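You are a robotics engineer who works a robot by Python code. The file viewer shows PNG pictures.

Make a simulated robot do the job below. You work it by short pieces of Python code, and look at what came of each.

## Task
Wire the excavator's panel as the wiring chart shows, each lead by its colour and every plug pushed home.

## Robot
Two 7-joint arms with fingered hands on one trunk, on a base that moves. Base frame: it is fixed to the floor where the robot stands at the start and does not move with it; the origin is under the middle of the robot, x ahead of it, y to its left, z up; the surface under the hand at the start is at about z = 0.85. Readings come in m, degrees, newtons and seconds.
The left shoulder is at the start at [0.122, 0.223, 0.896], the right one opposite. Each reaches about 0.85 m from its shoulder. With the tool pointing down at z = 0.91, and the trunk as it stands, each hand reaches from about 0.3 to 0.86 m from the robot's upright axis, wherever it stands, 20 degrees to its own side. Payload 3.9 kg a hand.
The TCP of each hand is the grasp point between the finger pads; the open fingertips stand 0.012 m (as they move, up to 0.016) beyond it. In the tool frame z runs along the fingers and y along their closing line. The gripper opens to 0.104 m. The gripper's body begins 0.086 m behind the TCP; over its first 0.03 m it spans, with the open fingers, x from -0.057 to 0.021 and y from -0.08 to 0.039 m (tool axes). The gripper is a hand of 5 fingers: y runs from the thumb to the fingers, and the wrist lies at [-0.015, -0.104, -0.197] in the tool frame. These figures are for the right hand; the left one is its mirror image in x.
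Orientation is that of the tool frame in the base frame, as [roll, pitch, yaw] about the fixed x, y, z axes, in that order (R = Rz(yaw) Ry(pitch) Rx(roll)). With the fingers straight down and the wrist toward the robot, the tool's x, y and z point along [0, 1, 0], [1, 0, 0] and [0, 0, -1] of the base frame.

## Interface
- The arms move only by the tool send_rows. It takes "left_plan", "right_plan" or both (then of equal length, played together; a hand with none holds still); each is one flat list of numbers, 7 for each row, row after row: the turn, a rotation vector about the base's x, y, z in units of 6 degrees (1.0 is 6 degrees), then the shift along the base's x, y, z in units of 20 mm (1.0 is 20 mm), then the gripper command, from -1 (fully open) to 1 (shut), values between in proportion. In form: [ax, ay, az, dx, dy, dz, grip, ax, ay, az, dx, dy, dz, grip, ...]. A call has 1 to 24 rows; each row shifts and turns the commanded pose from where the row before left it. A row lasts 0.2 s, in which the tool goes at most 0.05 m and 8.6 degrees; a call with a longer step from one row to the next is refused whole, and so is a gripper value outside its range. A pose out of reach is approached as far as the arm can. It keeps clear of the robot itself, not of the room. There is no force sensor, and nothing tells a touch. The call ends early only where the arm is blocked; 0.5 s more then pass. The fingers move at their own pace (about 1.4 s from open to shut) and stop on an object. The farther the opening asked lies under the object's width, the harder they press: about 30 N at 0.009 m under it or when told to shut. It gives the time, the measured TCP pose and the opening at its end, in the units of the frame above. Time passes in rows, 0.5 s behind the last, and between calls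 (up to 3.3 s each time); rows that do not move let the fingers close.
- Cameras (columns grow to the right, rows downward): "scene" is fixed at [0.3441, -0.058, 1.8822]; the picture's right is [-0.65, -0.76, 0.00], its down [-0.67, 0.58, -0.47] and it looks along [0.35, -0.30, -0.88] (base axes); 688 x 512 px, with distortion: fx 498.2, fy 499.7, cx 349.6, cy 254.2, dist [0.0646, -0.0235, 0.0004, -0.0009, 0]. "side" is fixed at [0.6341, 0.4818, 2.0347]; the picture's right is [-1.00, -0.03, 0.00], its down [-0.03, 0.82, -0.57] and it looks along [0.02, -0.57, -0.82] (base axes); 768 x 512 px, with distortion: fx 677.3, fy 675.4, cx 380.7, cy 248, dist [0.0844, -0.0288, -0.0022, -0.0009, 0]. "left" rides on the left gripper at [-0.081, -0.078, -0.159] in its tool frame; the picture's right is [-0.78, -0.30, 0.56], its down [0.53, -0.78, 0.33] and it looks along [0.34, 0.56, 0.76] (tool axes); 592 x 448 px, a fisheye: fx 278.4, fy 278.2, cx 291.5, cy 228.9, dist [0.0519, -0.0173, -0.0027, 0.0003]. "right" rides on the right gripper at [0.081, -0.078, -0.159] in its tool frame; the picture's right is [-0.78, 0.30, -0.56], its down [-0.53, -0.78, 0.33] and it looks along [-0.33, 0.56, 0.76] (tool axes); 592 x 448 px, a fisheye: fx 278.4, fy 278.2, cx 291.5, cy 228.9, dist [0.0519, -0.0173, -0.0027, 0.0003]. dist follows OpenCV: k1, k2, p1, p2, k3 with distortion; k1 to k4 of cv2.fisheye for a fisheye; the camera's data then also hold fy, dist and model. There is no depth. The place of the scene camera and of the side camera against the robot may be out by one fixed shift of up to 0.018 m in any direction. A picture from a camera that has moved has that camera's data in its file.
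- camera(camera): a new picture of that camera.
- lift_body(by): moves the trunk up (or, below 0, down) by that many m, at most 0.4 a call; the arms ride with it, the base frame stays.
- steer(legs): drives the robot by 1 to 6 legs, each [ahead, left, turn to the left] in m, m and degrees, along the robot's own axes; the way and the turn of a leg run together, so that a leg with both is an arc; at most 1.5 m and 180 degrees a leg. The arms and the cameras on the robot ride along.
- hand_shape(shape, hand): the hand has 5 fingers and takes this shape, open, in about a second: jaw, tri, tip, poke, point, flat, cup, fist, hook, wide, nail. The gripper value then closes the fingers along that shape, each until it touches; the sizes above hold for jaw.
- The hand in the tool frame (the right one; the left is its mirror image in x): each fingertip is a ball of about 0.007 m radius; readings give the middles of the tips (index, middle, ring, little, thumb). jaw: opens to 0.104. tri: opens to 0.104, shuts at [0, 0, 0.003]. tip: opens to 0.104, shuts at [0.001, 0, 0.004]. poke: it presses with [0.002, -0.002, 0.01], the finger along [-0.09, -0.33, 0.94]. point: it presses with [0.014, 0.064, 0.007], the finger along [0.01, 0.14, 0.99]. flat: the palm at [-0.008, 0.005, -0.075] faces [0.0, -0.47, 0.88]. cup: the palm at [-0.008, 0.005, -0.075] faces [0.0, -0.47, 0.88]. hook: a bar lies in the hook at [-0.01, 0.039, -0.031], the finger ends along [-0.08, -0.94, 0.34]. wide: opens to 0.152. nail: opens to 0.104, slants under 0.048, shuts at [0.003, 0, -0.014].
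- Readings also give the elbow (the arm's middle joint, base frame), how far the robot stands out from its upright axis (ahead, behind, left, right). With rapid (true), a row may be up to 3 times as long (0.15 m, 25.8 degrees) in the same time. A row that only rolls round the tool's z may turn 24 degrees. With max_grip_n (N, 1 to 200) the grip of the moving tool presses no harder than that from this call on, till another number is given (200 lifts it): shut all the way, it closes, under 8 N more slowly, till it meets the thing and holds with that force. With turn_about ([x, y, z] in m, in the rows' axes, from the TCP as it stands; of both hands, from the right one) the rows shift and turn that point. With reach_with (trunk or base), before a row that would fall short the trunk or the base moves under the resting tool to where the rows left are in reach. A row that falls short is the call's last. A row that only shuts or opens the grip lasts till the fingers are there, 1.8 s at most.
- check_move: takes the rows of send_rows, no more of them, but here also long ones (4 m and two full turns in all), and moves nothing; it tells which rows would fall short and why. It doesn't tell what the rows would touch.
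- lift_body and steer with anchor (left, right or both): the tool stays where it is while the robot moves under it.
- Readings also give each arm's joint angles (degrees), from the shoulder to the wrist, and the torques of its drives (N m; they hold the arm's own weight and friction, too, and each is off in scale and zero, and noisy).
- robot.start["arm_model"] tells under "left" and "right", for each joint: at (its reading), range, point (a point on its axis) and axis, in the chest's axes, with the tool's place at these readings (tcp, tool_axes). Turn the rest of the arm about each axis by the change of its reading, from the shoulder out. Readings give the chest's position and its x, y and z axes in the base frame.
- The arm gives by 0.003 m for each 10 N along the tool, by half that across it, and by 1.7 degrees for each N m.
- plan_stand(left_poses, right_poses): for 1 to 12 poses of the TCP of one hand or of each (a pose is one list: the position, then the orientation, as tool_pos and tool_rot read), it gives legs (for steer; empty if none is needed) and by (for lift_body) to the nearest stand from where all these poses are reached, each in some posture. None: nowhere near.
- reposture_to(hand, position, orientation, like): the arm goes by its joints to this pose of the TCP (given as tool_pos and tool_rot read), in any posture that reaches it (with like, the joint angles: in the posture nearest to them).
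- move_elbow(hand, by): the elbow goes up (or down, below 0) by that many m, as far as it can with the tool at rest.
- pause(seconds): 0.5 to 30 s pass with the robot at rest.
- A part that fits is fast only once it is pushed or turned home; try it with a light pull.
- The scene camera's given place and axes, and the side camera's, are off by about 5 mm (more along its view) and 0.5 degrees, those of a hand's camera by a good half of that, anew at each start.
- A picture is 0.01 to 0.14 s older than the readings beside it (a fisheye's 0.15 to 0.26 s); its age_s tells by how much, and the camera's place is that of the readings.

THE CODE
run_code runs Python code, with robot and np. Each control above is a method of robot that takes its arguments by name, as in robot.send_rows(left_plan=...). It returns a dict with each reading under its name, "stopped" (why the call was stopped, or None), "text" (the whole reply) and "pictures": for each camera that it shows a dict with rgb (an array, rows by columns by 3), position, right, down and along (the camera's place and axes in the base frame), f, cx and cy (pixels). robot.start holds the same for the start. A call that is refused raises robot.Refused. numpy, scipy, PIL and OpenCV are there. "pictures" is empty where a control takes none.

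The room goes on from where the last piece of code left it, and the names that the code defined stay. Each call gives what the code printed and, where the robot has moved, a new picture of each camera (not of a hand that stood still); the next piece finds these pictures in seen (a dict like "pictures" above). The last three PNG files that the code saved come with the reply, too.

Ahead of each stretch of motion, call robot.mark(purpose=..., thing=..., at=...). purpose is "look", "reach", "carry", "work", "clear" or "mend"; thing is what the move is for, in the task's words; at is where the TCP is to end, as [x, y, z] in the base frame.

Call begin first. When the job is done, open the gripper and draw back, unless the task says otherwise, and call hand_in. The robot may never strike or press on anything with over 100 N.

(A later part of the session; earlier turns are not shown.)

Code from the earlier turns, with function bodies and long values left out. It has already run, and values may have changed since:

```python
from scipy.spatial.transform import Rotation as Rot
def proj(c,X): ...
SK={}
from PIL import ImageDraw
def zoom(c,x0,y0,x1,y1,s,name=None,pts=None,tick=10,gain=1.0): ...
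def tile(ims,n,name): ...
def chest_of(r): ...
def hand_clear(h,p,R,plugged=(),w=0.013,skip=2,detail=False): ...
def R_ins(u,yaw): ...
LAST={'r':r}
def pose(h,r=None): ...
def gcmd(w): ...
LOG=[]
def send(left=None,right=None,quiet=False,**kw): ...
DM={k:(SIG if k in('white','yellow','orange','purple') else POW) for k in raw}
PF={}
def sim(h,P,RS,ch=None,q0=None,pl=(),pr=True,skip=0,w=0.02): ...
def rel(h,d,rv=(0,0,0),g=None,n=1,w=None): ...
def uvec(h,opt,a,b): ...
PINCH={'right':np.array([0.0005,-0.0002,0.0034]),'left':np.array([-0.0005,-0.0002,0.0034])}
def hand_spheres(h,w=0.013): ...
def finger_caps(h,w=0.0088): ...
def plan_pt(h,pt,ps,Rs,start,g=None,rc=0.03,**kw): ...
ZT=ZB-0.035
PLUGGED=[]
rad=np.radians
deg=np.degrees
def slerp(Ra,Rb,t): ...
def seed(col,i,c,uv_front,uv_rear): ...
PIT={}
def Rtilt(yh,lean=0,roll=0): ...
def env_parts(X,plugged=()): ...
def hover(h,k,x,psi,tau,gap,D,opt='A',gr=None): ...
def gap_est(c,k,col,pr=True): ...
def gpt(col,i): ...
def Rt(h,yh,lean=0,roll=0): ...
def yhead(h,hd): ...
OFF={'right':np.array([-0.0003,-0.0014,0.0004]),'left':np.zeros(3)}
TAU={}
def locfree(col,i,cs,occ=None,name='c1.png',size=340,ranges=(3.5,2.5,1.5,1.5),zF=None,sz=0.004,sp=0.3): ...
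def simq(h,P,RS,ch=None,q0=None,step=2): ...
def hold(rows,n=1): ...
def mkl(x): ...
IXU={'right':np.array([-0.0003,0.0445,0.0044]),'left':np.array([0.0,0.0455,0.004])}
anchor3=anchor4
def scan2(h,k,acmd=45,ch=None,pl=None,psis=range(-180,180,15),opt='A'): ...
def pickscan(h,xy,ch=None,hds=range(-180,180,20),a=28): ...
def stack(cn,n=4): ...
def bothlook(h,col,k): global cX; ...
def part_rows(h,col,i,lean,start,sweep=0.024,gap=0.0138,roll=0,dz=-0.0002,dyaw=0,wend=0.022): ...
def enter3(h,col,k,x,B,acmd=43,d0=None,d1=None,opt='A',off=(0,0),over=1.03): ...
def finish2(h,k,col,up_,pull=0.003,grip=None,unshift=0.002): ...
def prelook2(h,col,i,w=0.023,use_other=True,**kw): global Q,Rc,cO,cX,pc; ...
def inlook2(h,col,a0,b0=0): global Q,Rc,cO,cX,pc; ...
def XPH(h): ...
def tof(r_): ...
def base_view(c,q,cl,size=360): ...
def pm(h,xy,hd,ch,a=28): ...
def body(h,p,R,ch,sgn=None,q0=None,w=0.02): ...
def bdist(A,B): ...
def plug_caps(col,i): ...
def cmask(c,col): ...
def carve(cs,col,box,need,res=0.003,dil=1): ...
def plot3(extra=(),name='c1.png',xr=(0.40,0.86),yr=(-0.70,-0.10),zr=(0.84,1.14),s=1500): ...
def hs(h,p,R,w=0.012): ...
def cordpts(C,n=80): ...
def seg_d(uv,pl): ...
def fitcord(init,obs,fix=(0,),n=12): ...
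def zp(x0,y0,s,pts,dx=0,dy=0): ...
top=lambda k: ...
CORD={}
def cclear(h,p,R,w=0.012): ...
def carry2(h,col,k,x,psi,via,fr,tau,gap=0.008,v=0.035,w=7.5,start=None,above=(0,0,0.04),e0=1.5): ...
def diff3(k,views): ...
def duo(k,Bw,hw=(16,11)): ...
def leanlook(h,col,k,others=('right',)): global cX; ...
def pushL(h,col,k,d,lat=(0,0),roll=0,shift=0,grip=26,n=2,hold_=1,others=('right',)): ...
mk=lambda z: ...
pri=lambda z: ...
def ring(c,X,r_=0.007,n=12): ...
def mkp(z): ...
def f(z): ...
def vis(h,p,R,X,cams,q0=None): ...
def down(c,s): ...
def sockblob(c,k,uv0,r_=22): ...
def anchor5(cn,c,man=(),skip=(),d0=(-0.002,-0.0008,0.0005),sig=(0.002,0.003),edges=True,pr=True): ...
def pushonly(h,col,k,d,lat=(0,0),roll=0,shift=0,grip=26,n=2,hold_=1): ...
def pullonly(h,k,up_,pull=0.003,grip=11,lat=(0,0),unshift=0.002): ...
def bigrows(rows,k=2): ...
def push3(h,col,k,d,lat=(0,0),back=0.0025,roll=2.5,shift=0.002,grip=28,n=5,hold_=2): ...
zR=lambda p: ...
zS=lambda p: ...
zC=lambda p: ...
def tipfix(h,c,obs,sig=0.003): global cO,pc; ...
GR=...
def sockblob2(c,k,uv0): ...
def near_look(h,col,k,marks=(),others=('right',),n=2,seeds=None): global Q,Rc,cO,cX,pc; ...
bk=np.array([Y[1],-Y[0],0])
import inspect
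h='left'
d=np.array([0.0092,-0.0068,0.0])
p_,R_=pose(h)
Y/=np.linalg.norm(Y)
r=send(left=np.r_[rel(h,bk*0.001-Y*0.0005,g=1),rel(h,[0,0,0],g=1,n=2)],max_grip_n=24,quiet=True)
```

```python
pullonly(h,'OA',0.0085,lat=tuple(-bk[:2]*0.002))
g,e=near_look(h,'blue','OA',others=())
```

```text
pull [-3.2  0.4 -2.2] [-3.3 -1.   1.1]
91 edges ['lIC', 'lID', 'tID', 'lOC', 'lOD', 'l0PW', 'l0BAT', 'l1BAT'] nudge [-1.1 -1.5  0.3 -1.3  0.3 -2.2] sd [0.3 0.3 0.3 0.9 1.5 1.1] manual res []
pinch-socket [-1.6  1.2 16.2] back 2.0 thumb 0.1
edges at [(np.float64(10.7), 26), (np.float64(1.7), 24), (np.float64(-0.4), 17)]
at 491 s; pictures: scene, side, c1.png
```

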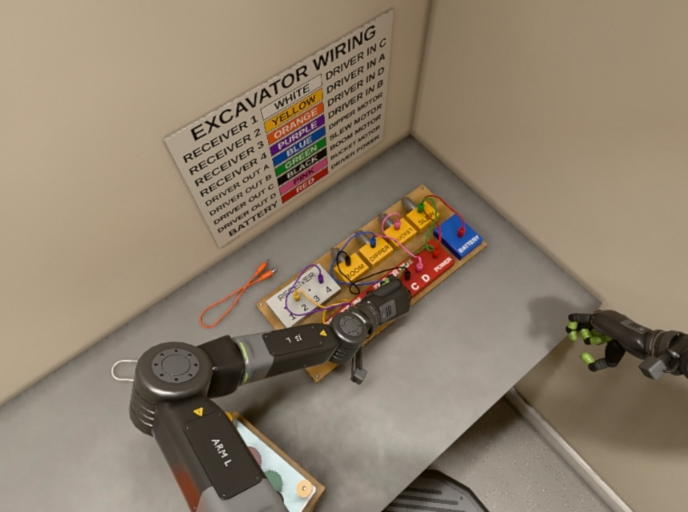

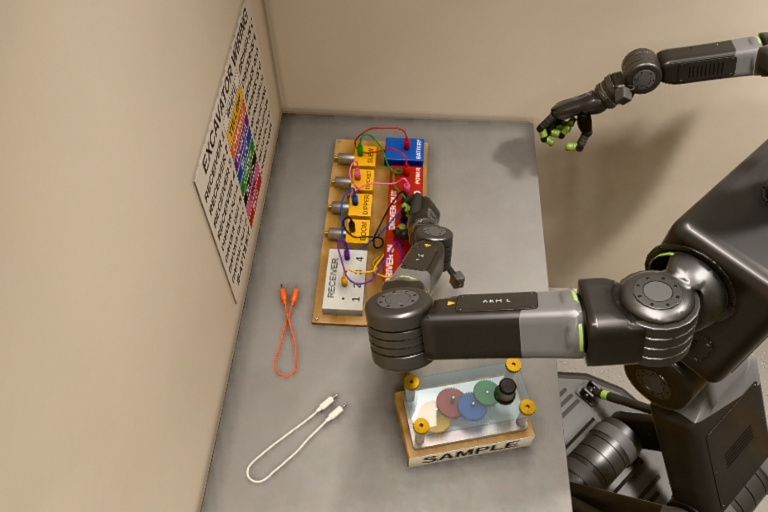

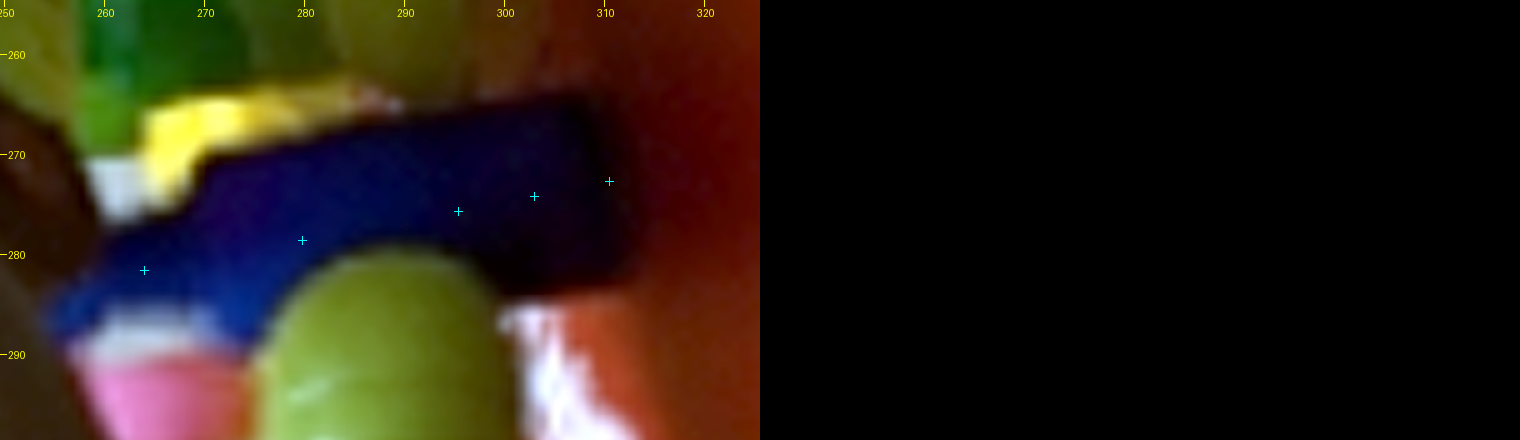

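```python
cS=anchor3('scene',stack('scene',6),3.5);cD=anchor3('side',stack('side',6),3.5)
ims=[zoom(cS,190,245,290,340,9),zoom(cD,255,270,320,385,8)]
tile(ims,2,'c1.png')
print(DM['orange'],DM['white'],GR)
print({k:v for k,v in PF.items() if k[0] in('orange','white')})
```

```text
{'R': 0.0059, 'L': 0.0253, 'rc0': 0.0038, 'rc1': 0.0028, 'Lc': 0.0098, 'rp': 0.00175, 'Lp': 0.014} {'R': 0.0059, 'L': 0.0253, 'rc0': 0.0038, 'rc1': 0.0028, 'Lc': 0.0098, 'rp': 0.00175, 'Lp': 0.014} 0.016
{('white', 0): (array([0.7223, 0.0232, 0.8575]), np.float64(-2.370835025139264)), ('white', 1): (array([0.7403, 0.0052, 0.8575]), np.float64(-2.370835025139264))}
at 491 s; pictures: c1.png
```

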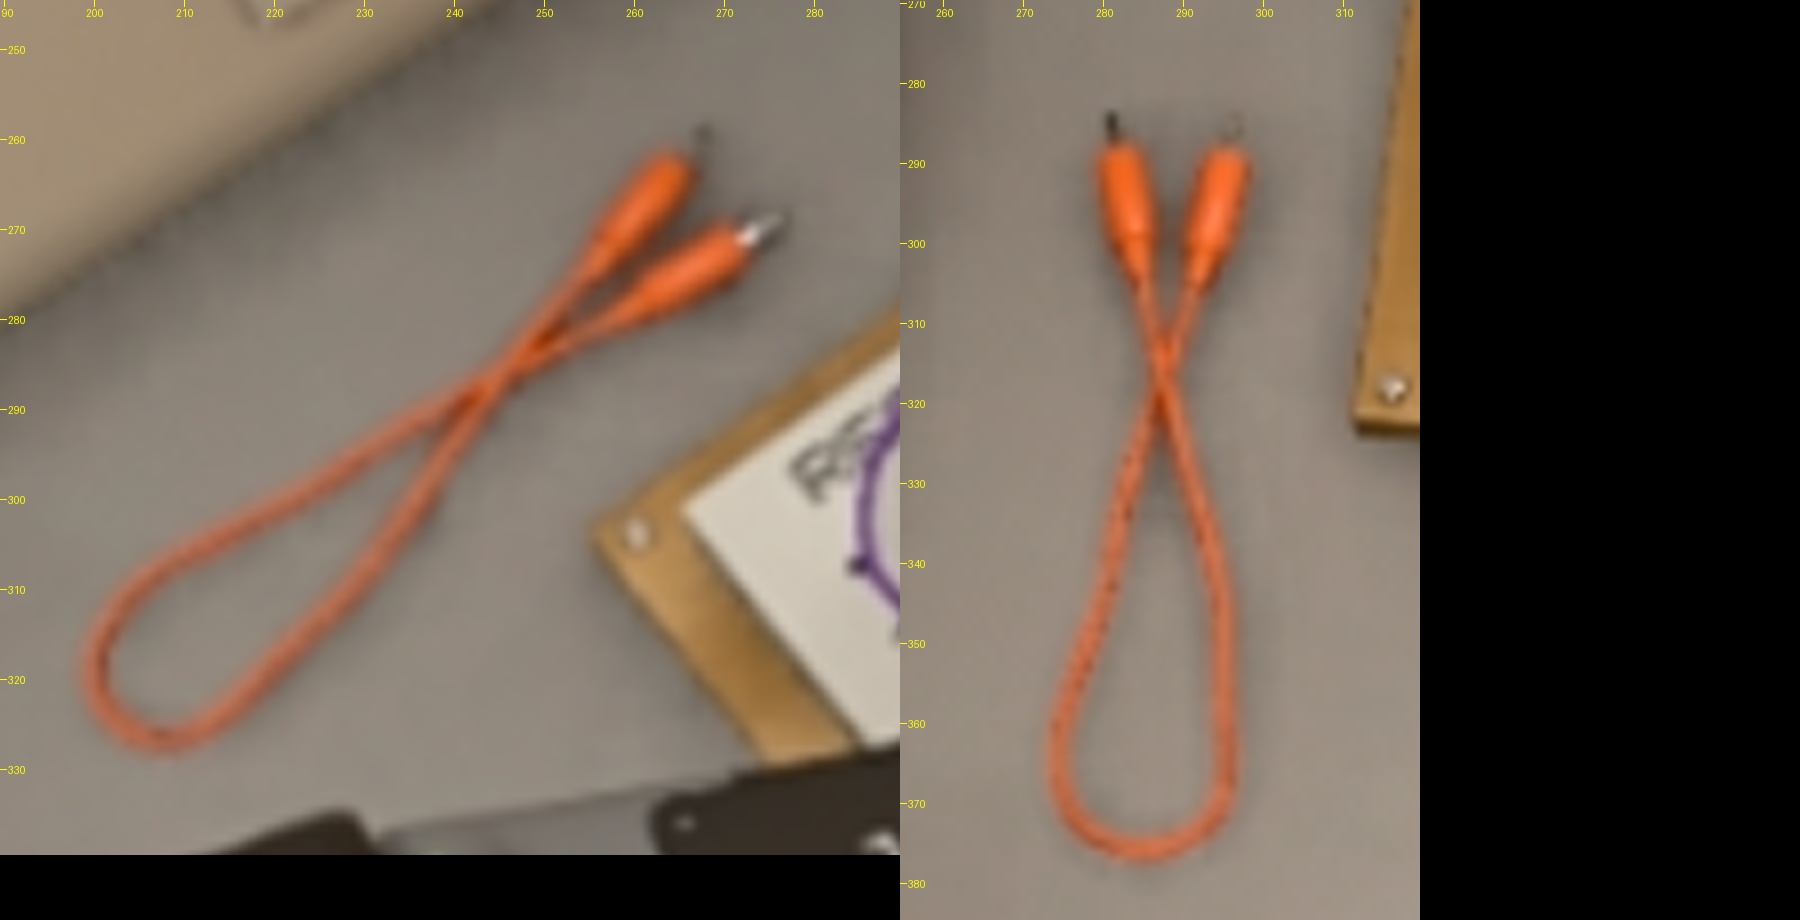

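```python
seed('orange',0,cD,(281.7,288.5),(283.7,299.5));seed('orange',1,cD,(295.6,289),(293.2,300))
PIT['orange',0]=0;PIT['orange',1]=0
ims=locfree('orange',0,[cS,cD],name=None)+locfree('orange',1,[cS,cD],name=None)
tile(ims,4,'c1.png')
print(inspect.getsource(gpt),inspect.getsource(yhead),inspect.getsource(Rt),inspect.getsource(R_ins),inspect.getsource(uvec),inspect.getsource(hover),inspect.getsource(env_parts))
for i in(0,1): print(gpt('orange',i));pickscan('left',gpt('orange',i)[:2],hds=range(-130,-50,10))
```

```text
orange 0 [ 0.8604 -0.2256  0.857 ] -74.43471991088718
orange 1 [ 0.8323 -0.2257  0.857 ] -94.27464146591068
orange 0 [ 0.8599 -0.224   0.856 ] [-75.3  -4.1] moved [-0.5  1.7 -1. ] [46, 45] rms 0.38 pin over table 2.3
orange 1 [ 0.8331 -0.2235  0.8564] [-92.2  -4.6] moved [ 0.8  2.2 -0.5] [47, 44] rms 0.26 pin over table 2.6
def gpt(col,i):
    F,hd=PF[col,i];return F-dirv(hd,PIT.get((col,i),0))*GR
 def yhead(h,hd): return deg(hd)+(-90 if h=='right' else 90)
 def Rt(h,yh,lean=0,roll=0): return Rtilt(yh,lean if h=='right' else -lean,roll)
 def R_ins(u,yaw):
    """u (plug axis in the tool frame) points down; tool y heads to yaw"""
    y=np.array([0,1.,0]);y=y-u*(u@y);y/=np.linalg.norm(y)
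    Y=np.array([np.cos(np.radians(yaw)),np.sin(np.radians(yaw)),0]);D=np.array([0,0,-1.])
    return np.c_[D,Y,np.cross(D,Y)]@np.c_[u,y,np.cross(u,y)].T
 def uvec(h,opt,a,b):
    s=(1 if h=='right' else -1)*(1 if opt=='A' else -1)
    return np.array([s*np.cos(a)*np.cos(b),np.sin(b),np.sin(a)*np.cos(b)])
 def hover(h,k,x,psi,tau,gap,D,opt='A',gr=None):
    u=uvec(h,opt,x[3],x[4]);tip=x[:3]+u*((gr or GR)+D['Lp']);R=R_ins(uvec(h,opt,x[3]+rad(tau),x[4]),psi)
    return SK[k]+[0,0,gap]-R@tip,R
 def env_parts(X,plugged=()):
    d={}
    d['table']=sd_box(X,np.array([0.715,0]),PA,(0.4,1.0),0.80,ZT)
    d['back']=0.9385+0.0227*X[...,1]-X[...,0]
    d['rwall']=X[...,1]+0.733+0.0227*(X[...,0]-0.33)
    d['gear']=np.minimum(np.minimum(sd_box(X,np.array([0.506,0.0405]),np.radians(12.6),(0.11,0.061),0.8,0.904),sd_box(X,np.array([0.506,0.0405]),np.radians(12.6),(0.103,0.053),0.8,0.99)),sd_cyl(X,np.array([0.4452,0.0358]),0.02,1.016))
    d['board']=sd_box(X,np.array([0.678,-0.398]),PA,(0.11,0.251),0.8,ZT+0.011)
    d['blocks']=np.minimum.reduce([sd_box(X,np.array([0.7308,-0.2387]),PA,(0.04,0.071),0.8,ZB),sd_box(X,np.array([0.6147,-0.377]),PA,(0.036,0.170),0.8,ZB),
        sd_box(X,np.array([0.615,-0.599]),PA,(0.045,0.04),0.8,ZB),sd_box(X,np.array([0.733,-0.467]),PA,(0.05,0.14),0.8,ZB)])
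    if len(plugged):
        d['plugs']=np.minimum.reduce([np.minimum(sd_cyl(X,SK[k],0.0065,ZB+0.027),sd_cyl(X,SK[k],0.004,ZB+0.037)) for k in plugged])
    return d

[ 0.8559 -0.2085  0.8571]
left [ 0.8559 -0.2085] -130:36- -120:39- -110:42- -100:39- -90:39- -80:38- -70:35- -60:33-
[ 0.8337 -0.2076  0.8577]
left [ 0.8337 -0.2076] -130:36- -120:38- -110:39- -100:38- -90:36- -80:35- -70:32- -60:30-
at 491 s; pictures: c1.png
```

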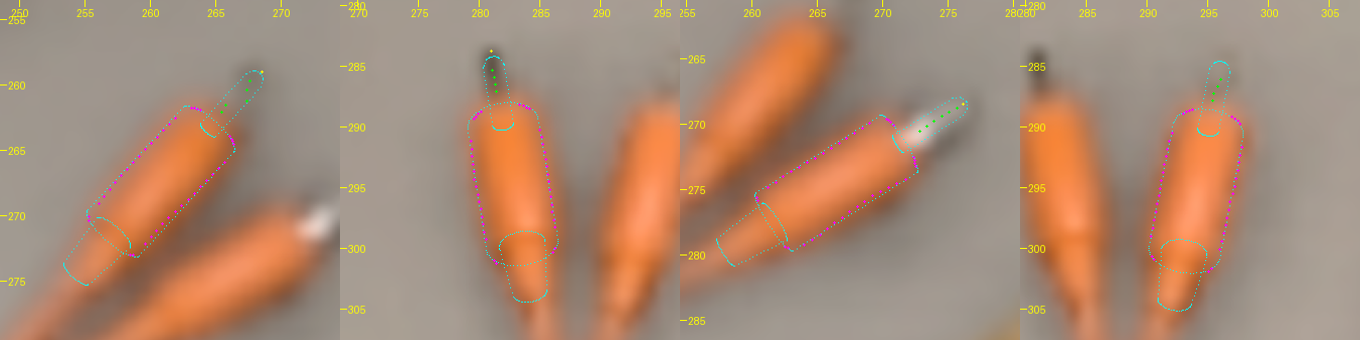

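```python
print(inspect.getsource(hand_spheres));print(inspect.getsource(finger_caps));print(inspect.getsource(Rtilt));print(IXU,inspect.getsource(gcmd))
for w in(0.012,0.022,0.048,0.078):
    print(w);print(np.round(hand_spheres('left',w)[:14]*1000).astype(int).tolist())
# fingertip readings seen so far vs opening
S=set()
for l,r_,kw,rr in LOG:
    if l is not None and 'left_fingertips' in rr: S.add((round(rr['left_opening'],3),tuple(np.round(np.array(rr['left_fingertips'][0])*1000).astype(int)),tuple(np.round(np.array(rr['left_fingertips'][4])*1000).astype(int))))
for s in sorted(S):
    if s[0]>0.018: print(s[0],list(map(int,s[1])),list(map(int,s[2])))
```

```text
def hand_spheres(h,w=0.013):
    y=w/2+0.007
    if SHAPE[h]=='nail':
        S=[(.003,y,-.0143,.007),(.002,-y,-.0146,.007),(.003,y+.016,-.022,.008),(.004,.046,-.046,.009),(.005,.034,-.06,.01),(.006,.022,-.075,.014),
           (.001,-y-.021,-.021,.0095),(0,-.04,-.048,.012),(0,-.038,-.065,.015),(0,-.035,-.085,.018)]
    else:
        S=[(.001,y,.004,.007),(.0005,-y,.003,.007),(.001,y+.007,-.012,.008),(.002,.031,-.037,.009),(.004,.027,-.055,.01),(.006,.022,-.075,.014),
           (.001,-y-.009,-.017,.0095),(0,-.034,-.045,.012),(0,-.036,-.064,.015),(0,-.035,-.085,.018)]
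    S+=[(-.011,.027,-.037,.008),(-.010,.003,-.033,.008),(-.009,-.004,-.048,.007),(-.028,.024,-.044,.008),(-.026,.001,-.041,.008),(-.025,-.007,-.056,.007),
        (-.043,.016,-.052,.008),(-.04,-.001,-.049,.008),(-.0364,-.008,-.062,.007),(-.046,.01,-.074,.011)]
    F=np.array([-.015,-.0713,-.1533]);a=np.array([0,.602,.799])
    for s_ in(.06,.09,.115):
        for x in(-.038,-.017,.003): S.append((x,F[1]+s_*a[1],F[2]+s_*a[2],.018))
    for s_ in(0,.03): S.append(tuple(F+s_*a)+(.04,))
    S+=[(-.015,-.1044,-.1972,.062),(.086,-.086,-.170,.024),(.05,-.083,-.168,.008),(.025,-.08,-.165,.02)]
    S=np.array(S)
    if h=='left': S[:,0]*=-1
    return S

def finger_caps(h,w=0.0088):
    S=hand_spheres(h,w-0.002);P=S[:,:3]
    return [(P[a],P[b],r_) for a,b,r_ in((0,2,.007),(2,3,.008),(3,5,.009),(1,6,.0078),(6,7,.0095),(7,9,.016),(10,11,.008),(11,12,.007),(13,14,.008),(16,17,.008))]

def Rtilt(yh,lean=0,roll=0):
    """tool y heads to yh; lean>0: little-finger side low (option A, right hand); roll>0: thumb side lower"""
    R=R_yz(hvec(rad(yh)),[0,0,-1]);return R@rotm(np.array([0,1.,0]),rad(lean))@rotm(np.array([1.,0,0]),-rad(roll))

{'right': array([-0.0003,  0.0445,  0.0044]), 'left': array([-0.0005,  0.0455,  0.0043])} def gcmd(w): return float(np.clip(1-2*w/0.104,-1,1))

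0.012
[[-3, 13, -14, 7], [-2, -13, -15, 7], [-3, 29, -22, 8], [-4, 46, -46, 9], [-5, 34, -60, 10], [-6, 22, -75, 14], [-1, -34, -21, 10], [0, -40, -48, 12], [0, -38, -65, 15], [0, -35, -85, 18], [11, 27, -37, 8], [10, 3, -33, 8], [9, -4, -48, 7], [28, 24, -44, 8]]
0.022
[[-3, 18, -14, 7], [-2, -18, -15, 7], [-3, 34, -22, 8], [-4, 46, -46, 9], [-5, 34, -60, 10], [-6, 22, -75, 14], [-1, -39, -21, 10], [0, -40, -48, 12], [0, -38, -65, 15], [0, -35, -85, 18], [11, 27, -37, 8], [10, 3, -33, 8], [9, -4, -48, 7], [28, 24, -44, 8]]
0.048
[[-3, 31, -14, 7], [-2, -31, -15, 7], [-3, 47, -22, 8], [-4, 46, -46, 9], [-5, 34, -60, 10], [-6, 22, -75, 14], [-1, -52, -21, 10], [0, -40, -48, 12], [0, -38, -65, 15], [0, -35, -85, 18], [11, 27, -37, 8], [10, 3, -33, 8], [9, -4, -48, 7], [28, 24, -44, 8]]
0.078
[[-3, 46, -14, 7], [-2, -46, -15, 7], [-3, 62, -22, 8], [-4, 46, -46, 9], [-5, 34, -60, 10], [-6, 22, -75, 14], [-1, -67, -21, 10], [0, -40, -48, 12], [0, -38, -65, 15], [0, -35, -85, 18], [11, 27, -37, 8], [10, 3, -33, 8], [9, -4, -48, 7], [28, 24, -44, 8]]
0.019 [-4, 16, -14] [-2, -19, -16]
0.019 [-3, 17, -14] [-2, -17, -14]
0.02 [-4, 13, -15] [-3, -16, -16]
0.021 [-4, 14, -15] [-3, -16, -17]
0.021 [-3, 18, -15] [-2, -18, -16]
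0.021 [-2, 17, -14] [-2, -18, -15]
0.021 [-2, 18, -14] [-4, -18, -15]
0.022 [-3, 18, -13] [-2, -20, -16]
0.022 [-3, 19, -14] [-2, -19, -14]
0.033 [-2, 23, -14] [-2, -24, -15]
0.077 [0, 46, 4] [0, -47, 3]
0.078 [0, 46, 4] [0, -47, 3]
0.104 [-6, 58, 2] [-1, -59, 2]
at 491 s; pictures: none, as the robot has not moved
```

```python
PIT['orange',0]=0;PIT['orange',1]=0
for i in(0,1): PF['orange',i][0][2]=ZT+0.0059
p_,R_=pose(h)
for d in([0,0,0],bk*0.012,bk*0.025+[0,0,0.005],bk*0.035+[0,0,0.03],bk*0.04+[0,0,0.07],bk*0.04+[0,0,0.12]):
    print(np.round(d,3),cclear(h,p_+d,R_,0.02),round(1000*hand_clear(h,p_+d,R_,[k for k in PLUGGED if k!='OA'],0.02)))
G=gpt('orange',0);hd=PF['orange',0][1]
TH=np.array([0,-0.047,0.003])+OFF[h]
S0=np.array([0.8458,-0.2175,ZT+0.0092])
def wide(h,p,R):
    S=hand_spheres(h,0.078).copy();S[0,:3]=[0,.046,.004];S[1,:3]=[0,-.047,.003];S[2,:3]=[-.002,.052,-.014];S[3,:3]=[-.004,.05,-.045];S[6,:3]=[0,-.055,-.017];S[7,:3]=[0,-.047,-.046]
    return np.c_[p+S[:,:3]@R.T,S[:,3]]
def wclear(h,p,R,skip=(1,)):
    B=wide(h,p,R);m=np.ones(len(B),bool);m[list(skip)]=False;d=env_parts(B[m,:3],PLUGGED)
    return {k:round(1000*(v-B[m,3]).min()) for k,v in d.items() if (v-B[m,3]).min()<0.03},{c:v for c,v in((c,round(1000*bdist(B,np.c_[Pn,np.full(len(Pn),0.0017)]))) for c,Pn in CORD.items()) if v<30}
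for yh in(30,40,50,60):
    R=Rt(h,yh,27,4)
    for dx in(0,-0.027):
        p=S0+[dx,0,0]-R@TH;b=body(h,p,R,chest_of(LAST['r']));print(yh,dx,wclear(h,p,R),round(b[1]),np.round(deg(b[2])))
R=Rt(h,yhead(h,hd),27);p=G-R@PINCH[h];print(hand_clear(h,p,R,PLUGGED,0.022,2,True),cclear(h,p,R,0.022));b=body(h,p,R,chest_of(LAST['r']));print(b[1],np.round(deg(b[2])))
plot3([(b[0],(0,255,255))],xr=(0.5,0.95),yr=(-0.5,0.0),zr=(0.84,1.14))
for k in('R3','R1','ID','IC'): scan2(h,k,43,psis=range(-150,30,10))
```

```text
[0 0 0] {'green': 16, 'blue': -5, 'pink': 67, 'purple': 17, 'black': 28, 'yellow': 44} 11
[-0.01   0.006  0.   ] {'green': 26, 'blue': 6, 'pink': 77, 'purple': 26, 'black': 37, 'yellow': 45} 11
[-0.021  0.013  0.005] {'green': 39, 'blue': 20, 'pink': 87, 'purple': 35, 'black': 49, 'yellow': 52} 16
[-0.03   0.019  0.03 ] {'green': 46, 'blue': 32, 'pink': 95, 'purple': 35, 'black': 61, 'yellow': 71} 41
[-0.034  0.021  0.07 ] {'green': 64, 'blue': 47, 'pink': 106, 'purple': 39, 'black': 75, 'yellow': 86} 67
[-0.034  0.021  0.12 ] {'green': 98, 'blue': 84, 'pink': 129, 'purple': 69, 'black': 105, 'yellow': 115} 107
30 0 ({'table': 8, 'back': 1}, {'purple': 17}) 38 [ 61.  52. -86.  71.  25. -59. 133.]
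30 -0.027 ({'table': 8, 'back': 28, 'board': 12, 'blocks': 26}, {'purple': 12}) 33 [ 58.  54. -84.  78.  23. -64. 136.]
40 0 ({'table': 8, 'back': 12}, {'purple': 11}) 32 [ 61.  49. -85.  70.  26. -68. 140.]
40 -0.027 ({'table': 8, 'board': 12, 'blocks': 24}, {'purple': 4, 'yellow': 29}) 30 [ 59.  51. -83.  77.  24. -73. 142.]
50 0 ({'table': 8, 'back': 24}, {'purple': 9, 'yellow': 25}) 30 [ 56.  45. -74.  68.  22. -79. 141.]
50 -0.027 ({'table': 8, 'board': 12, 'blocks': 20, 'plugs': 24}, {'purple': -3, 'yellow': 18}) 27 [ 53.  47. -73.  75.  21. -83. 144.]
60 0 ({'table': 8, 'board': 27, 'blocks': 24, 'plugs': 28}, {'purple': 3, 'yellow': 20}) 32 [  77.   41. -114.   64. -132.   76.  -19.]
60 -0.027 ({'table': 8, 'board': 12, 'blocks': 10, 'plugs': 16}, {'purple': -13, 'yellow': 7}) 30 [  78.   42. -114.   72. -134.   80.  -15.]
{'table': (1.9, 6), 'back': (26.7, 3), 'board': (16.8, 6), 'blocks': (28.8, 30)} {'green': 230, 'blue': 127, 'pink': 225, 'purple': 14, 'black': 131, 'yellow': 49}
37.700330240463764 [  72.   53. -109.   72.   30.  -39.  134.]
left R3 -150:m45+/h-0 -140:m40+/h2 -130:m36+/h-1 -120:m32-/h-4 -110:m32-/h-9 -100:m34-/h-15 -90:m38-/h-11 -80:m38-/h-14 -70:m41-/h-9 -60:m41-/h-4 -50:m34-/h2 -40:m29-/h4 -30:m25-/h-1 -20:m23-/h-5 -10:m22-/h-7 0:m19-/h-7 10:m18-/h-7 20:m15-/h-4
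left R1 -150:m42+/h12 -140:m36+/h12 -130:m31+/h12 -120:m27-/h7 -110:m23-/h2 -100:m24-/h-3 -90:m25-/h-9 -80:m28-/h-14 -70:m34-/h-9 -60:m38-/h-4 -50:m34-/h2 -40:m28-/h4 -30:m24-/h-1 -20:m21-/h-5 -10:m20-/h-7 0:m18-/h-7 10:m17-/h-7 20:m14-/h-4
left ID -150:m41+/h7 -140:m39-/h3 -130:m38-/h3 -120:m37-/h4 -110:m35-/h7 -100:m34-/h5 -90:m35-/h2 -80:m37-/h0 -70:m32-/h-4 -60:m27-/h-5 -50:m23-/h-2 -40:m21-/h-1 -30:m19-/h3 -20:m17-/h-1 -10:m16-/h-4 0:m14-/h-5 10:m12-/h-4 20:m8-/h-0
left IC -150:m36+/h-0 -140:m34+/h2 -130:m34-/h-1 -120:m33-/h-4 -110:m31-/h-9 -100:m30-/h-15 -90:m30-/h-11 -80:m32-/h-6 -70:m31-/h-0 -60:m24-/h5 -50:m22-/h10 -40:m19-/h12 -30:m17-/h12 -20:m17-/h12 -10:m14-/h12 0:m15-/h12 10:m12-/h12 20:m10-/h7
at 491 s; pictures: c1.png
```

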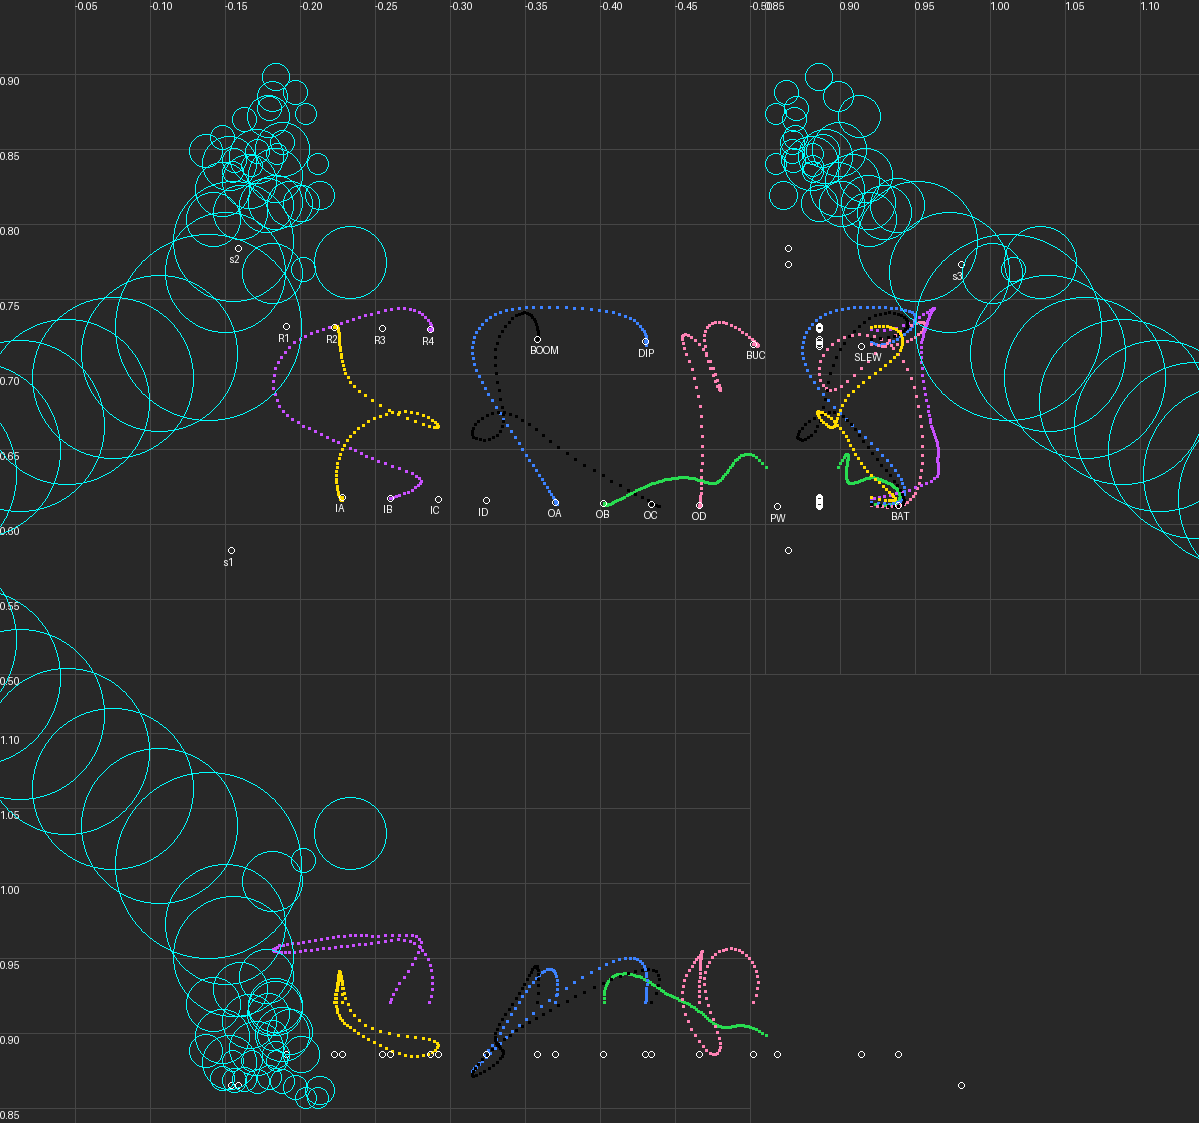

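```python
def rpy2R(r): return Rot.from_euler('xyz',r,degrees=True).as_matrix() if 'Rot' in globals() else None
print([k for k in LOG[-1][3].keys()])
from scipy.spatial.transform import Rotation as RT_
for j in range(len(LOG)-62,len(LOG)):
    l,r_,kw,rr=LOG[j]
    if l is None: print(j,'right');continue
    p=np.array(rr['left_tool_pos']);R=RT_.from_euler('xyz',rr['left_tool_rot'],degrees=True).as_matrix();X=p+R@PINCH['left']
    print(j,len(np.asarray(l).reshape(-1,7)),'t%.0f'%rr['time'] if 'time' in rr else '',np.round(X,3),'psi %.0f'%deg(np.arctan2(R[1,1],R[0,1])),'zx %.2f'%R[2,0],rr['left_opening'],kw)
```

```text
['stopped', 'text', 't', 'left_tool_pos', 'left_tool_rot', 'left_opening', 'left_shape', 'left_fingertips', 'left_joint angles', 'left_joint torques', 'left_elbow', 'right_tool_pos', 'right_tool_rot', 'right_opening', 'right_shape', 'right_fingertips', 'right_joint angles', 'right_joint torques', 'right_elbow', "left joints allow a turn about the tool's z of", 'trunk travel left (down, up)', 'robot x, y, heading', 'stands out', 'chest position', 'chest axes']
170 right
171 right
172 right
173 right
174 7  [ 0.72  -0.018  0.896] psi -62 zx -0.47 0.0781 {'max_grip_n': 20}
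175 11  [ 0.739 -0.049  0.856] psi -96 zx -0.46 0.0196 {}
176 2  [ 0.739 -0.049  0.856] psi -96 zx -0.46 0.0113 {'max_grip_n': 5}
177 3  [ 0.737 -0.049  0.881] psi -96 zx -0.46 0.0091 {}
178 16  [ 0.829 -0.089  1.246] psi -96 zx 0.31 0.0082 {'max_grip_n': 9}
179 22  [ 0.441 -0.529  1.211] psi -95 zx 0.73 0.0077 {}
180 16  [ 0.623 -0.468  0.923] psi -95 zx 0.73 0.0078 {}
181 3  [ 0.614 -0.458  0.92 ] psi -95 zx 0.73 0.0078 {}
182 4  [ 0.622 -0.469  0.913] psi -95 zx 0.73 0.0077 {}
183 6  [ 0.617 -0.468  0.91 ] psi -95 zx 0.73 0.0071 {}
184 3  [ 0.614 -0.466  0.909] psi -95 zx 0.73 0.0062 {'max_grip_n': 26}
185 7  [ 0.612 -0.465  0.9  ] psi -95 zx 0.73 0.0061 {'max_grip_n': 28}
186 3  [ 0.612 -0.464  0.901] psi -95 zx 0.73 0.0055 {'max_grip_n': 11}
187 3  [ 0.562 -0.467  0.927] psi -92 zx 0.65 0.0207 {'max_grip_n': 20}
188 10  [ 0.518 -0.541  0.882] psi -68 zx -0.09 0.0223 {}
189 4  [ 0.51  -0.541  0.864] psi -60 zx -0.09 0.0223 {}
190 2  [ 0.51  -0.541  0.864] psi -60 zx -0.09 0.0095 {'max_grip_n': 5}
191 3  [ 0.51  -0.54   0.887] psi -60 zx -0.09 0.009 {}
192 13  [ 0.715 -0.51   1.   ] psi -83 zx 0.76 0.0068 {'max_grip_n': 9}
193 7  [ 0.728 -0.501  0.917] psi -83 zx 0.76 0.0065 {}
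194 3  [ 0.728 -0.501  0.916] psi -91 zx 0.76 0.0065 {}
195 8  [ 0.721 -0.502  0.906] psi -91 zx 0.74 0.0066 {}
196 8  [ 0.721 -0.502  0.898] psi -91 zx 0.74 0.0061 {'max_grip_n': 28}
197 4  [ 0.718 -0.5    0.895] psi -90 zx 0.74 0.0051 {'max_grip_n': 30}
198 3  [ 0.719 -0.502  0.9  ] psi -91 zx 0.74 0.0042 {'max_grip_n': 11}
199 1  [ 0.718 -0.502  0.898] psi -91 zx 0.74 0.0046 {}
200 5  [ 0.693 -0.527  0.954] psi -91 zx 0.74 0.0195 {}
201 14  [ 0.561 -0.277  1.031] psi -171 zx 0.07 0.0329 {'max_grip_n': 20}
202 14  [ 0.521 -0.134  0.898] psi 103 zx -0.42 0.0771 {'max_grip_n': 20}
203 11  [ 0.514 -0.1    0.858] psi 87 zx -0.45 0.0207 {}
204 2  [ 0.514 -0.101  0.858] psi 87 zx -0.45 0.0108 {'max_grip_n': 5}
205 3  [ 0.514 -0.1    0.882] psi 87 zx -0.45 0.0093 {}
206 15  [ 0.478 -0.284  1.217] psi 179 zx 0.64 0.0073 {'max_grip_n': 9}
207 15  [ 0.462 -0.366  1.213] psi -72 zx 0.72 0.0075 {'max_grip_n': 9}
208 14  [ 0.62  -0.43   0.955] psi -41 zx 0.73 0.0067 {}
209 5  [ 0.621 -0.428  0.918] psi -41 zx 0.73 0.0068 {}
210 8  [ 0.617 -0.433  0.91 ] psi -40 zx 0.72 0.0068 {}
211 3  [ 0.616 -0.434  0.909] psi -40 zx 0.72 0.0057 {'max_grip_n': 26}
212 7  [ 0.613 -0.436  0.902] psi -40 zx 0.72 0.0056 {'max_grip_n': 29}
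213 3  [ 0.613 -0.436  0.904] psi -41 zx 0.72 0.0056 {'max_grip_n': 11}
214 1  [ 0.613 -0.435  0.906] psi -41 zx 0.73 0.0055 {}
215 6  [ 0.575 -0.431  0.971] psi -41 zx 0.72 0.0189 {}
216 11  [ 0.537 -0.365  0.886] psi -83 zx 0.09 0.0225 {'max_grip_n': 20}
217 4  [ 0.539 -0.366  0.865] psi -80 zx 0.14 0.0225 {}
218 2  [ 0.541 -0.365  0.863] psi -80 zx 0.14 0.0103 {'max_grip_n': 5}
219 3  [ 0.535 -0.366  0.887] psi -80 zx 0.14 0.0084 {}
220 13  [ 0.719 -0.358  1.003] psi -85 zx 0.74 0.0084 {'max_grip_n': 9}
221 8  [ 0.733 -0.357  0.912] psi -85 zx 0.73 0.0084 {}
222 8  [ 0.727 -0.357  0.905] psi -85 zx 0.73 0.0072 {}
223 3  [ 0.725 -0.359  0.904] psi -85 zx 0.73 0.0057 {'max_grip_n': 28}
224 7  [ 0.722 -0.356  0.896] psi -85 zx 0.73 0.0056 {'max_grip_n': 29}
225 3  [ 0.724 -0.357  0.899] psi -85 zx 0.73 0.0051 {'max_grip_n': 11}
226 6  [ 0.668 -0.36   0.99 ] psi -85 zx 0.73 0.0209 {}
227 10  [ 0.609 -0.363  0.905] psi -122 zx 0.74 0.0215 {'max_grip_n': 20}
228 4  [ 0.617 -0.37   0.906] psi -122 zx 0.74 0.0215 {}
229 3  [ 0.617 -0.37   0.907] psi -122 zx 0.74 0.0105 {'max_grip_n': 24}
230 7  [ 0.617 -0.367  0.901] psi -122 zx 0.75 0.0064 {'max_grip_n': 29}
231 3  [ 0.613 -0.368  0.902] psi -122 zx 0.74 0.0063 {'max_grip_n': 11}
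at 491 s; pictures: none, as the robot has not moved
```

```python
st=pose(h);p_,R_=st
Rp=Rt(h,45,27,4);S0=np.array([0.8458,-0.2175,ZT+0.0092])
# 1: open, then back off
r0=rel(h,[0,0,0],g=gcmd(0.02),n=1)
X0=p_+R_@PINCH[h]
Hp=S0+[0,0,0.02]-Rp@TH+Rp@PINCH[h]
pts=[X0+bk*0.03+[0,0,0.004],X0+bk*0.04+[0,0,0.06],np.array([0.62,-0.31,1.04]),np.array([0.76,-0.22,1.06]),Hp+[0,0,0.07],Hp]
fr=[0,0.02,0.25,0.7,1,1]
rows,P,RS=plan_pt(h,PINCH[h],pts,[slerp(R_,Rp,f) for f in fr],st,rc=0.035,e0=2.0,e1=2,g=gcmd(0.02),v=0.042)
n=len(rows);rows[:,6]=np.interp(np.arange(n),[0,n*0.45,n*0.75],[gcmd(0.02),gcmd(0.02),gcmd(0.078)])
q=sim(h,P,RS,pl=[k for k in PLUGGED if k!='OA']);simq(h,P,RS)
print([min(cclear(h,p,R,0.02).values()) for p,R in zip(P,RS)])
print([wclear(h,p,R) for p,R in zip(P[-6:],RS[-6:])])
print(np.round([p+R@PINCH[h] for p,R in zip(P,RS)],3)[:8]);print([round(deg(np.arctan2(R[1,1],R[0,1]))) for R in RS])
RB=body('right',*pose('right'),chest_of(LAST['r']),q0=rad(LAST['r']['right_joint angles']))[0]
```

```text
left 28 rows; joint margin [34 33 28 25 23 21 20 18 18 18 18 19 20 21 22 24 25 28 29 29 30 31 33 30 27 25 24 23] 
 arm [ 99 105 128 126 124 123 127 130 132 132 132 133 136 139 144 149 156 160 162 160 158 157 156 156 156 139 120 114] 
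 hand [ 11  31  56  61  67  74  83  90  96  99 101 104 109 114 114 112 112 110 106  98  91  81  66  52  41  32  32  32] 
 q end [  75.   49. -105.   72.   36.  -70.  149.]
0 [  75   48 -113  103   -9  -26   35] m 34 dq 2
2 [  84   53 -115  116   -2  -34   34] m 28 dq 6
4 [  78   57 -107  121   -5  -43   42] m 23 dq 4
6 [  76   59 -102  124   -6  -52   53] m 20 dq 7
8 [  78   61 -103  126   -8  -61   66] m 18 dq 6
10 [  79   62 -103  126   -8  -68   78] m 18 dq 6
12 [  80   62 -104  124   -5  -75   89] m 20 dq 5
14 [  82   62 -104  122    0  -81   99] m 22 dq 5
16 [  84   62 -105  119    7  -85  109] m 25 dq 5
18 [  86   61 -105  113   14  -86  119] m 29 dq 5
20 [  86   59 -106  104   21  -85  129] m 30 dq 5
22 [  85   56 -106   94   29  -82  138] m 33 dq 5
24 [  84   53 -107   83   39  -77  145] m 27 dq 6
26 [  76   49 -105   74   37  -71  148] m 24 dq 4
27 [  75   49 -105   72   36  -70  149] m 23 dq 1
[5, 30, 31, 30, 32, 36, 43, 49, 52, 54, 55, 56, 58, 62, 67, 73, 77, 74, 70, 63, 59, 60, 67, 78, 78, 58, 37, 28]
[({}, {}), ({}, {}), ({'back': 27}, {}), ({'back': 18}, {}), ({'back': 18}, {}), ({'table': 28, 'back': 18}, {'purple': 28})]
[[ 0.605 -0.363  0.904]
 [ 0.586 -0.351  0.924]
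 [ 0.584 -0.344  0.963]
 [ 0.589 -0.339  0.979]
 [ 0.596 -0.332  0.993]
 [ 0.603 -0.326  1.007]
 [ 0.611 -0.319  1.021]
 [ 0.621 -0.311  1.032]]
[-122, -121, -119, -113, -107, -101, -94, -87, -80, -72, -64, -55, -47, -37, -28, -19, -11, -2, 5, 13, 20, 26, 33, 39, 45, 47, 47, 47]
at 491 s; pictures: none, as the robot has not moved
```

```python
pts=[X0+bk*0.036+[0,0,0.003],X0+bk*0.04+[0,0,0.06],np.array([0.62,-0.31,1.04]),np.array([0.76,-0.22,1.06]),Hp+[0,0,0.07],Hp]
rows,P,RS=plan_pt(h,PINCH[h],pts,[slerp(R_,Rp,f) for f in fr],st,rc=0.015,e0=3.0,e1=2,g=gcmd(0.02),v=0.04,w=8)
n=len(rows);rows[:,6]=np.interp(np.arange(n),[0,n*0.45,n*0.75],[gcmd(0.02),gcmd(0.02),gcmd(0.078)])
print(n,np.round([p+R@PINCH[h]-X0 for p,R in zip(P,RS)],3)[:5],[min(cclear(h,p,R,0.02).values()) for p,R in zip(P,RS)])
robot.mark(purpose='clear',thing='blue plug in DRIVER OUT A',at=list(map(float,P[4])))
r=send(left=np.r_[r0,rows[:5]],max_grip_n=20,quiet=True);print(r['stopped'],r['left_opening'])
cR=anchor3('right',stack('right',3),3.5);gap_est(cR,'OA','blue');gap_est(cR,'OB','green');gap_est(cR,'OC','black')
zoom(cR,70,10,240,100,8,'c1.png')
```

```text
27 [[-0.006  0.004  0.001]
 [-0.022  0.014  0.003]
 [-0.032  0.02   0.031]
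 [-0.031  0.024  0.065]
 [-0.023  0.031  0.081]] [1, 21, 35, 34, 31, 33, 40, 50, 55, 54, 55, 56, 59, 63, 69, 76, 78, 76, 66, 60, 59, 66, 78, 81, 57, 37, 28]
None 0.0211
edges at [(np.float64(1.5), 25), (np.float64(-5.5), 20), (np.float64(10.7), 13)]
edges at [(np.float64(-5.2), 28), (np.float64(0.5), 24), (np.float64(9.6), 9)]
edges at [(np.float64(0.7), 40), (np.float64(-5.5), 21), (np.float64(13.1), 17)]
at 493 s; pictures: scene, left, side, c1.png
```

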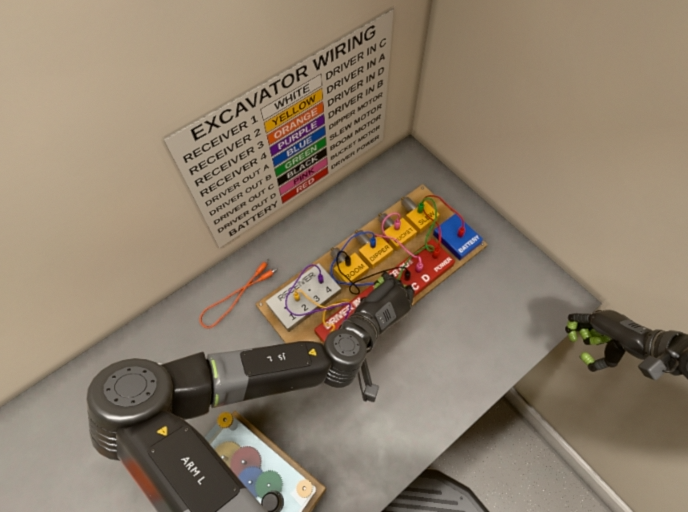

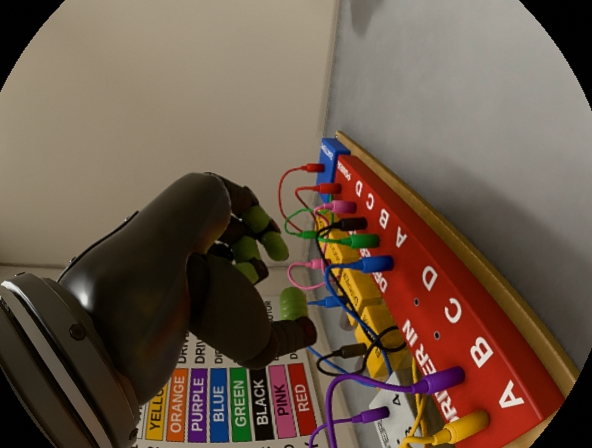

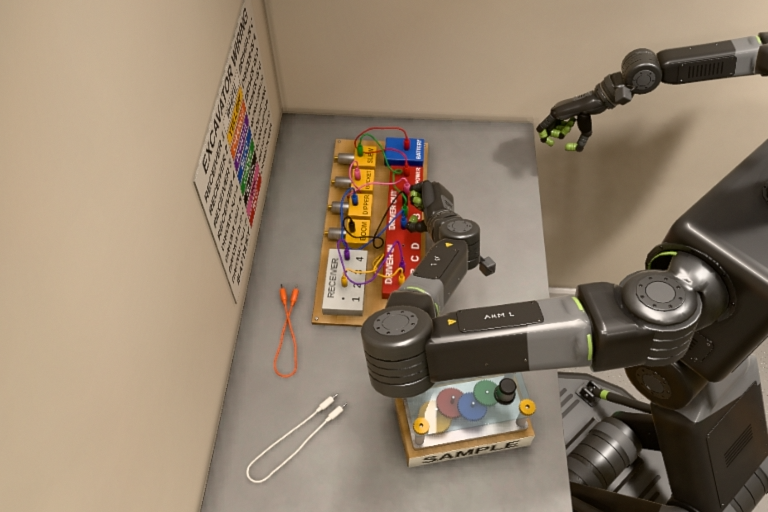

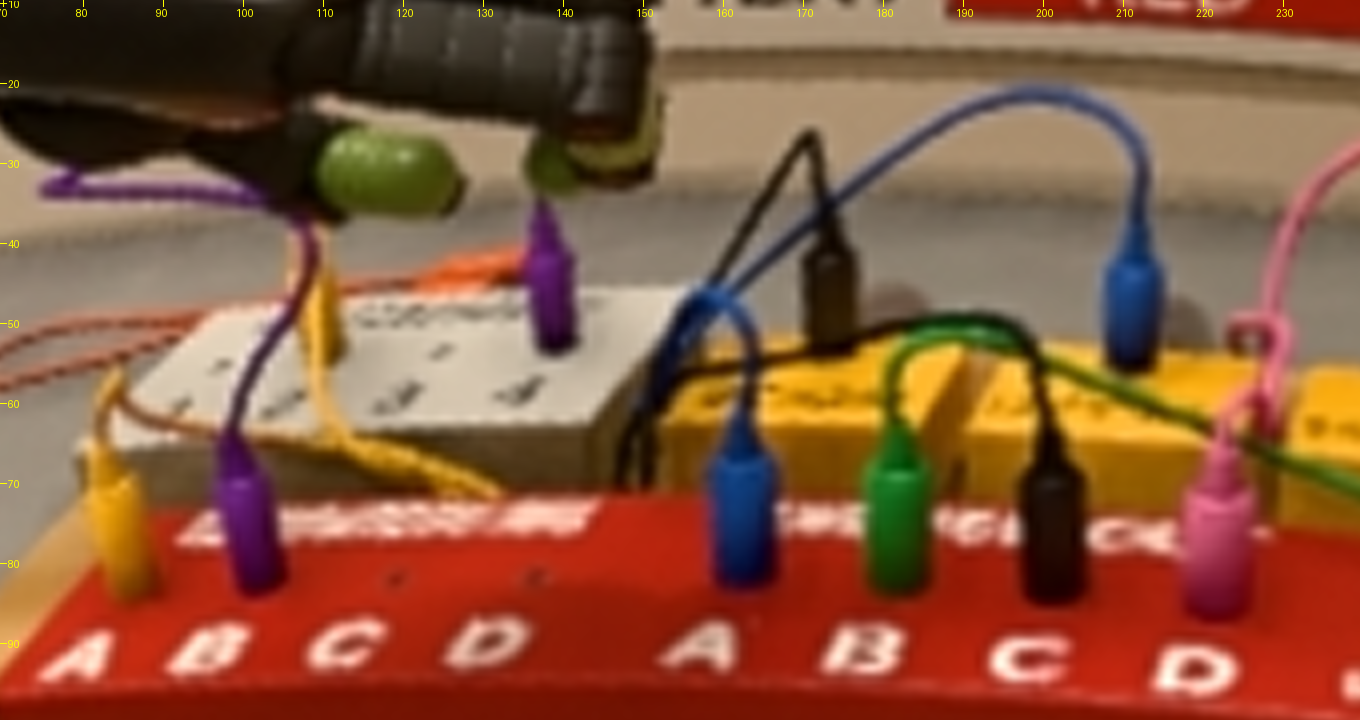

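```python
cL=anchor3('left',stack('left',6))
for k,c in(('IA','yellow'),('IB','purple'),('OA','blue'),('OB','green'),('OC','black'),('OD','pink'),('R4','purple'),('BOOM','black'),('DIP','blue')):
    print(k,end=' ');gap_est(cL,k,c)
print(DM['blue'])
def outline(c,k,col,g=0):
    D=DM[col];t=np.linspace(0,2*np.pi,40);P_=[]
    for z,r_ in((g,D['R']),(g+D['L'],D['R'])): P_+=list(proj(c,SK[k]+np.c_[r_*np.cos(t),r_*np.sin(t),np.full(40,z)]))
    return P_
im=zoom(cL,335,212,405,280,14,gain=1.8);d=ImageDraw.Draw(im)
for k,c in(('OA','blue'),('OB','green'),('OC','black')):
    for p in outline(cL,k,c): X=(p[0]-335+.5)*14;Y=(p[1]-212+.5)*14;d.ellipse([X-1,Y-1,X+1,Y+1],fill=(255,255,0))
im.save('c1.png')
```

```text
IA edges at [(np.float64(1.4), 43), (np.float64(-0.3), 41), (np.float64(2.4), 22)]
IB edges at [(np.float64(0.8), 68), (np.float64(9.1), 13), (np.float64(13.2), 9)]
OA edges at [(np.float64(1.9), 52), (np.float64(9.9), 13), (np.float64(6.8), 11)]
OB edges at [(np.float64(0.8), 32), (np.float64(12.4), 11), (np.float64(8.9), 8)]
OC edges at [(np.float64(0.8), 56), (np.float64(5.7), 9), (np.float64(-1.9), 9)]
OD edges at [(np.float64(0.5), 38), (np.float64(3.4), 18), (np.float64(9.2), 12)]
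R4 edges at [(np.float64(1.0), 106), (np.float64(3.3), 20), (np.float64(7.2), 12)]
BOOM edges at [(np.float64(-3.4), 63), (np.float64(1.3), 40), (np.float64(-5.5), 29)]
DIP edges at [(np.float64(0.4), 38), (np.float64(3.0), 30), (np.float64(-4.7), 26)]
{'R': 0.00675, 'L': 0.0256, 'rc0': 0.0043, 'rc1': 0.003, 'Lc': 0.0095, 'rp': 0.00275, 'Lp': 0.01}
at 493 s; pictures: c1.png
```

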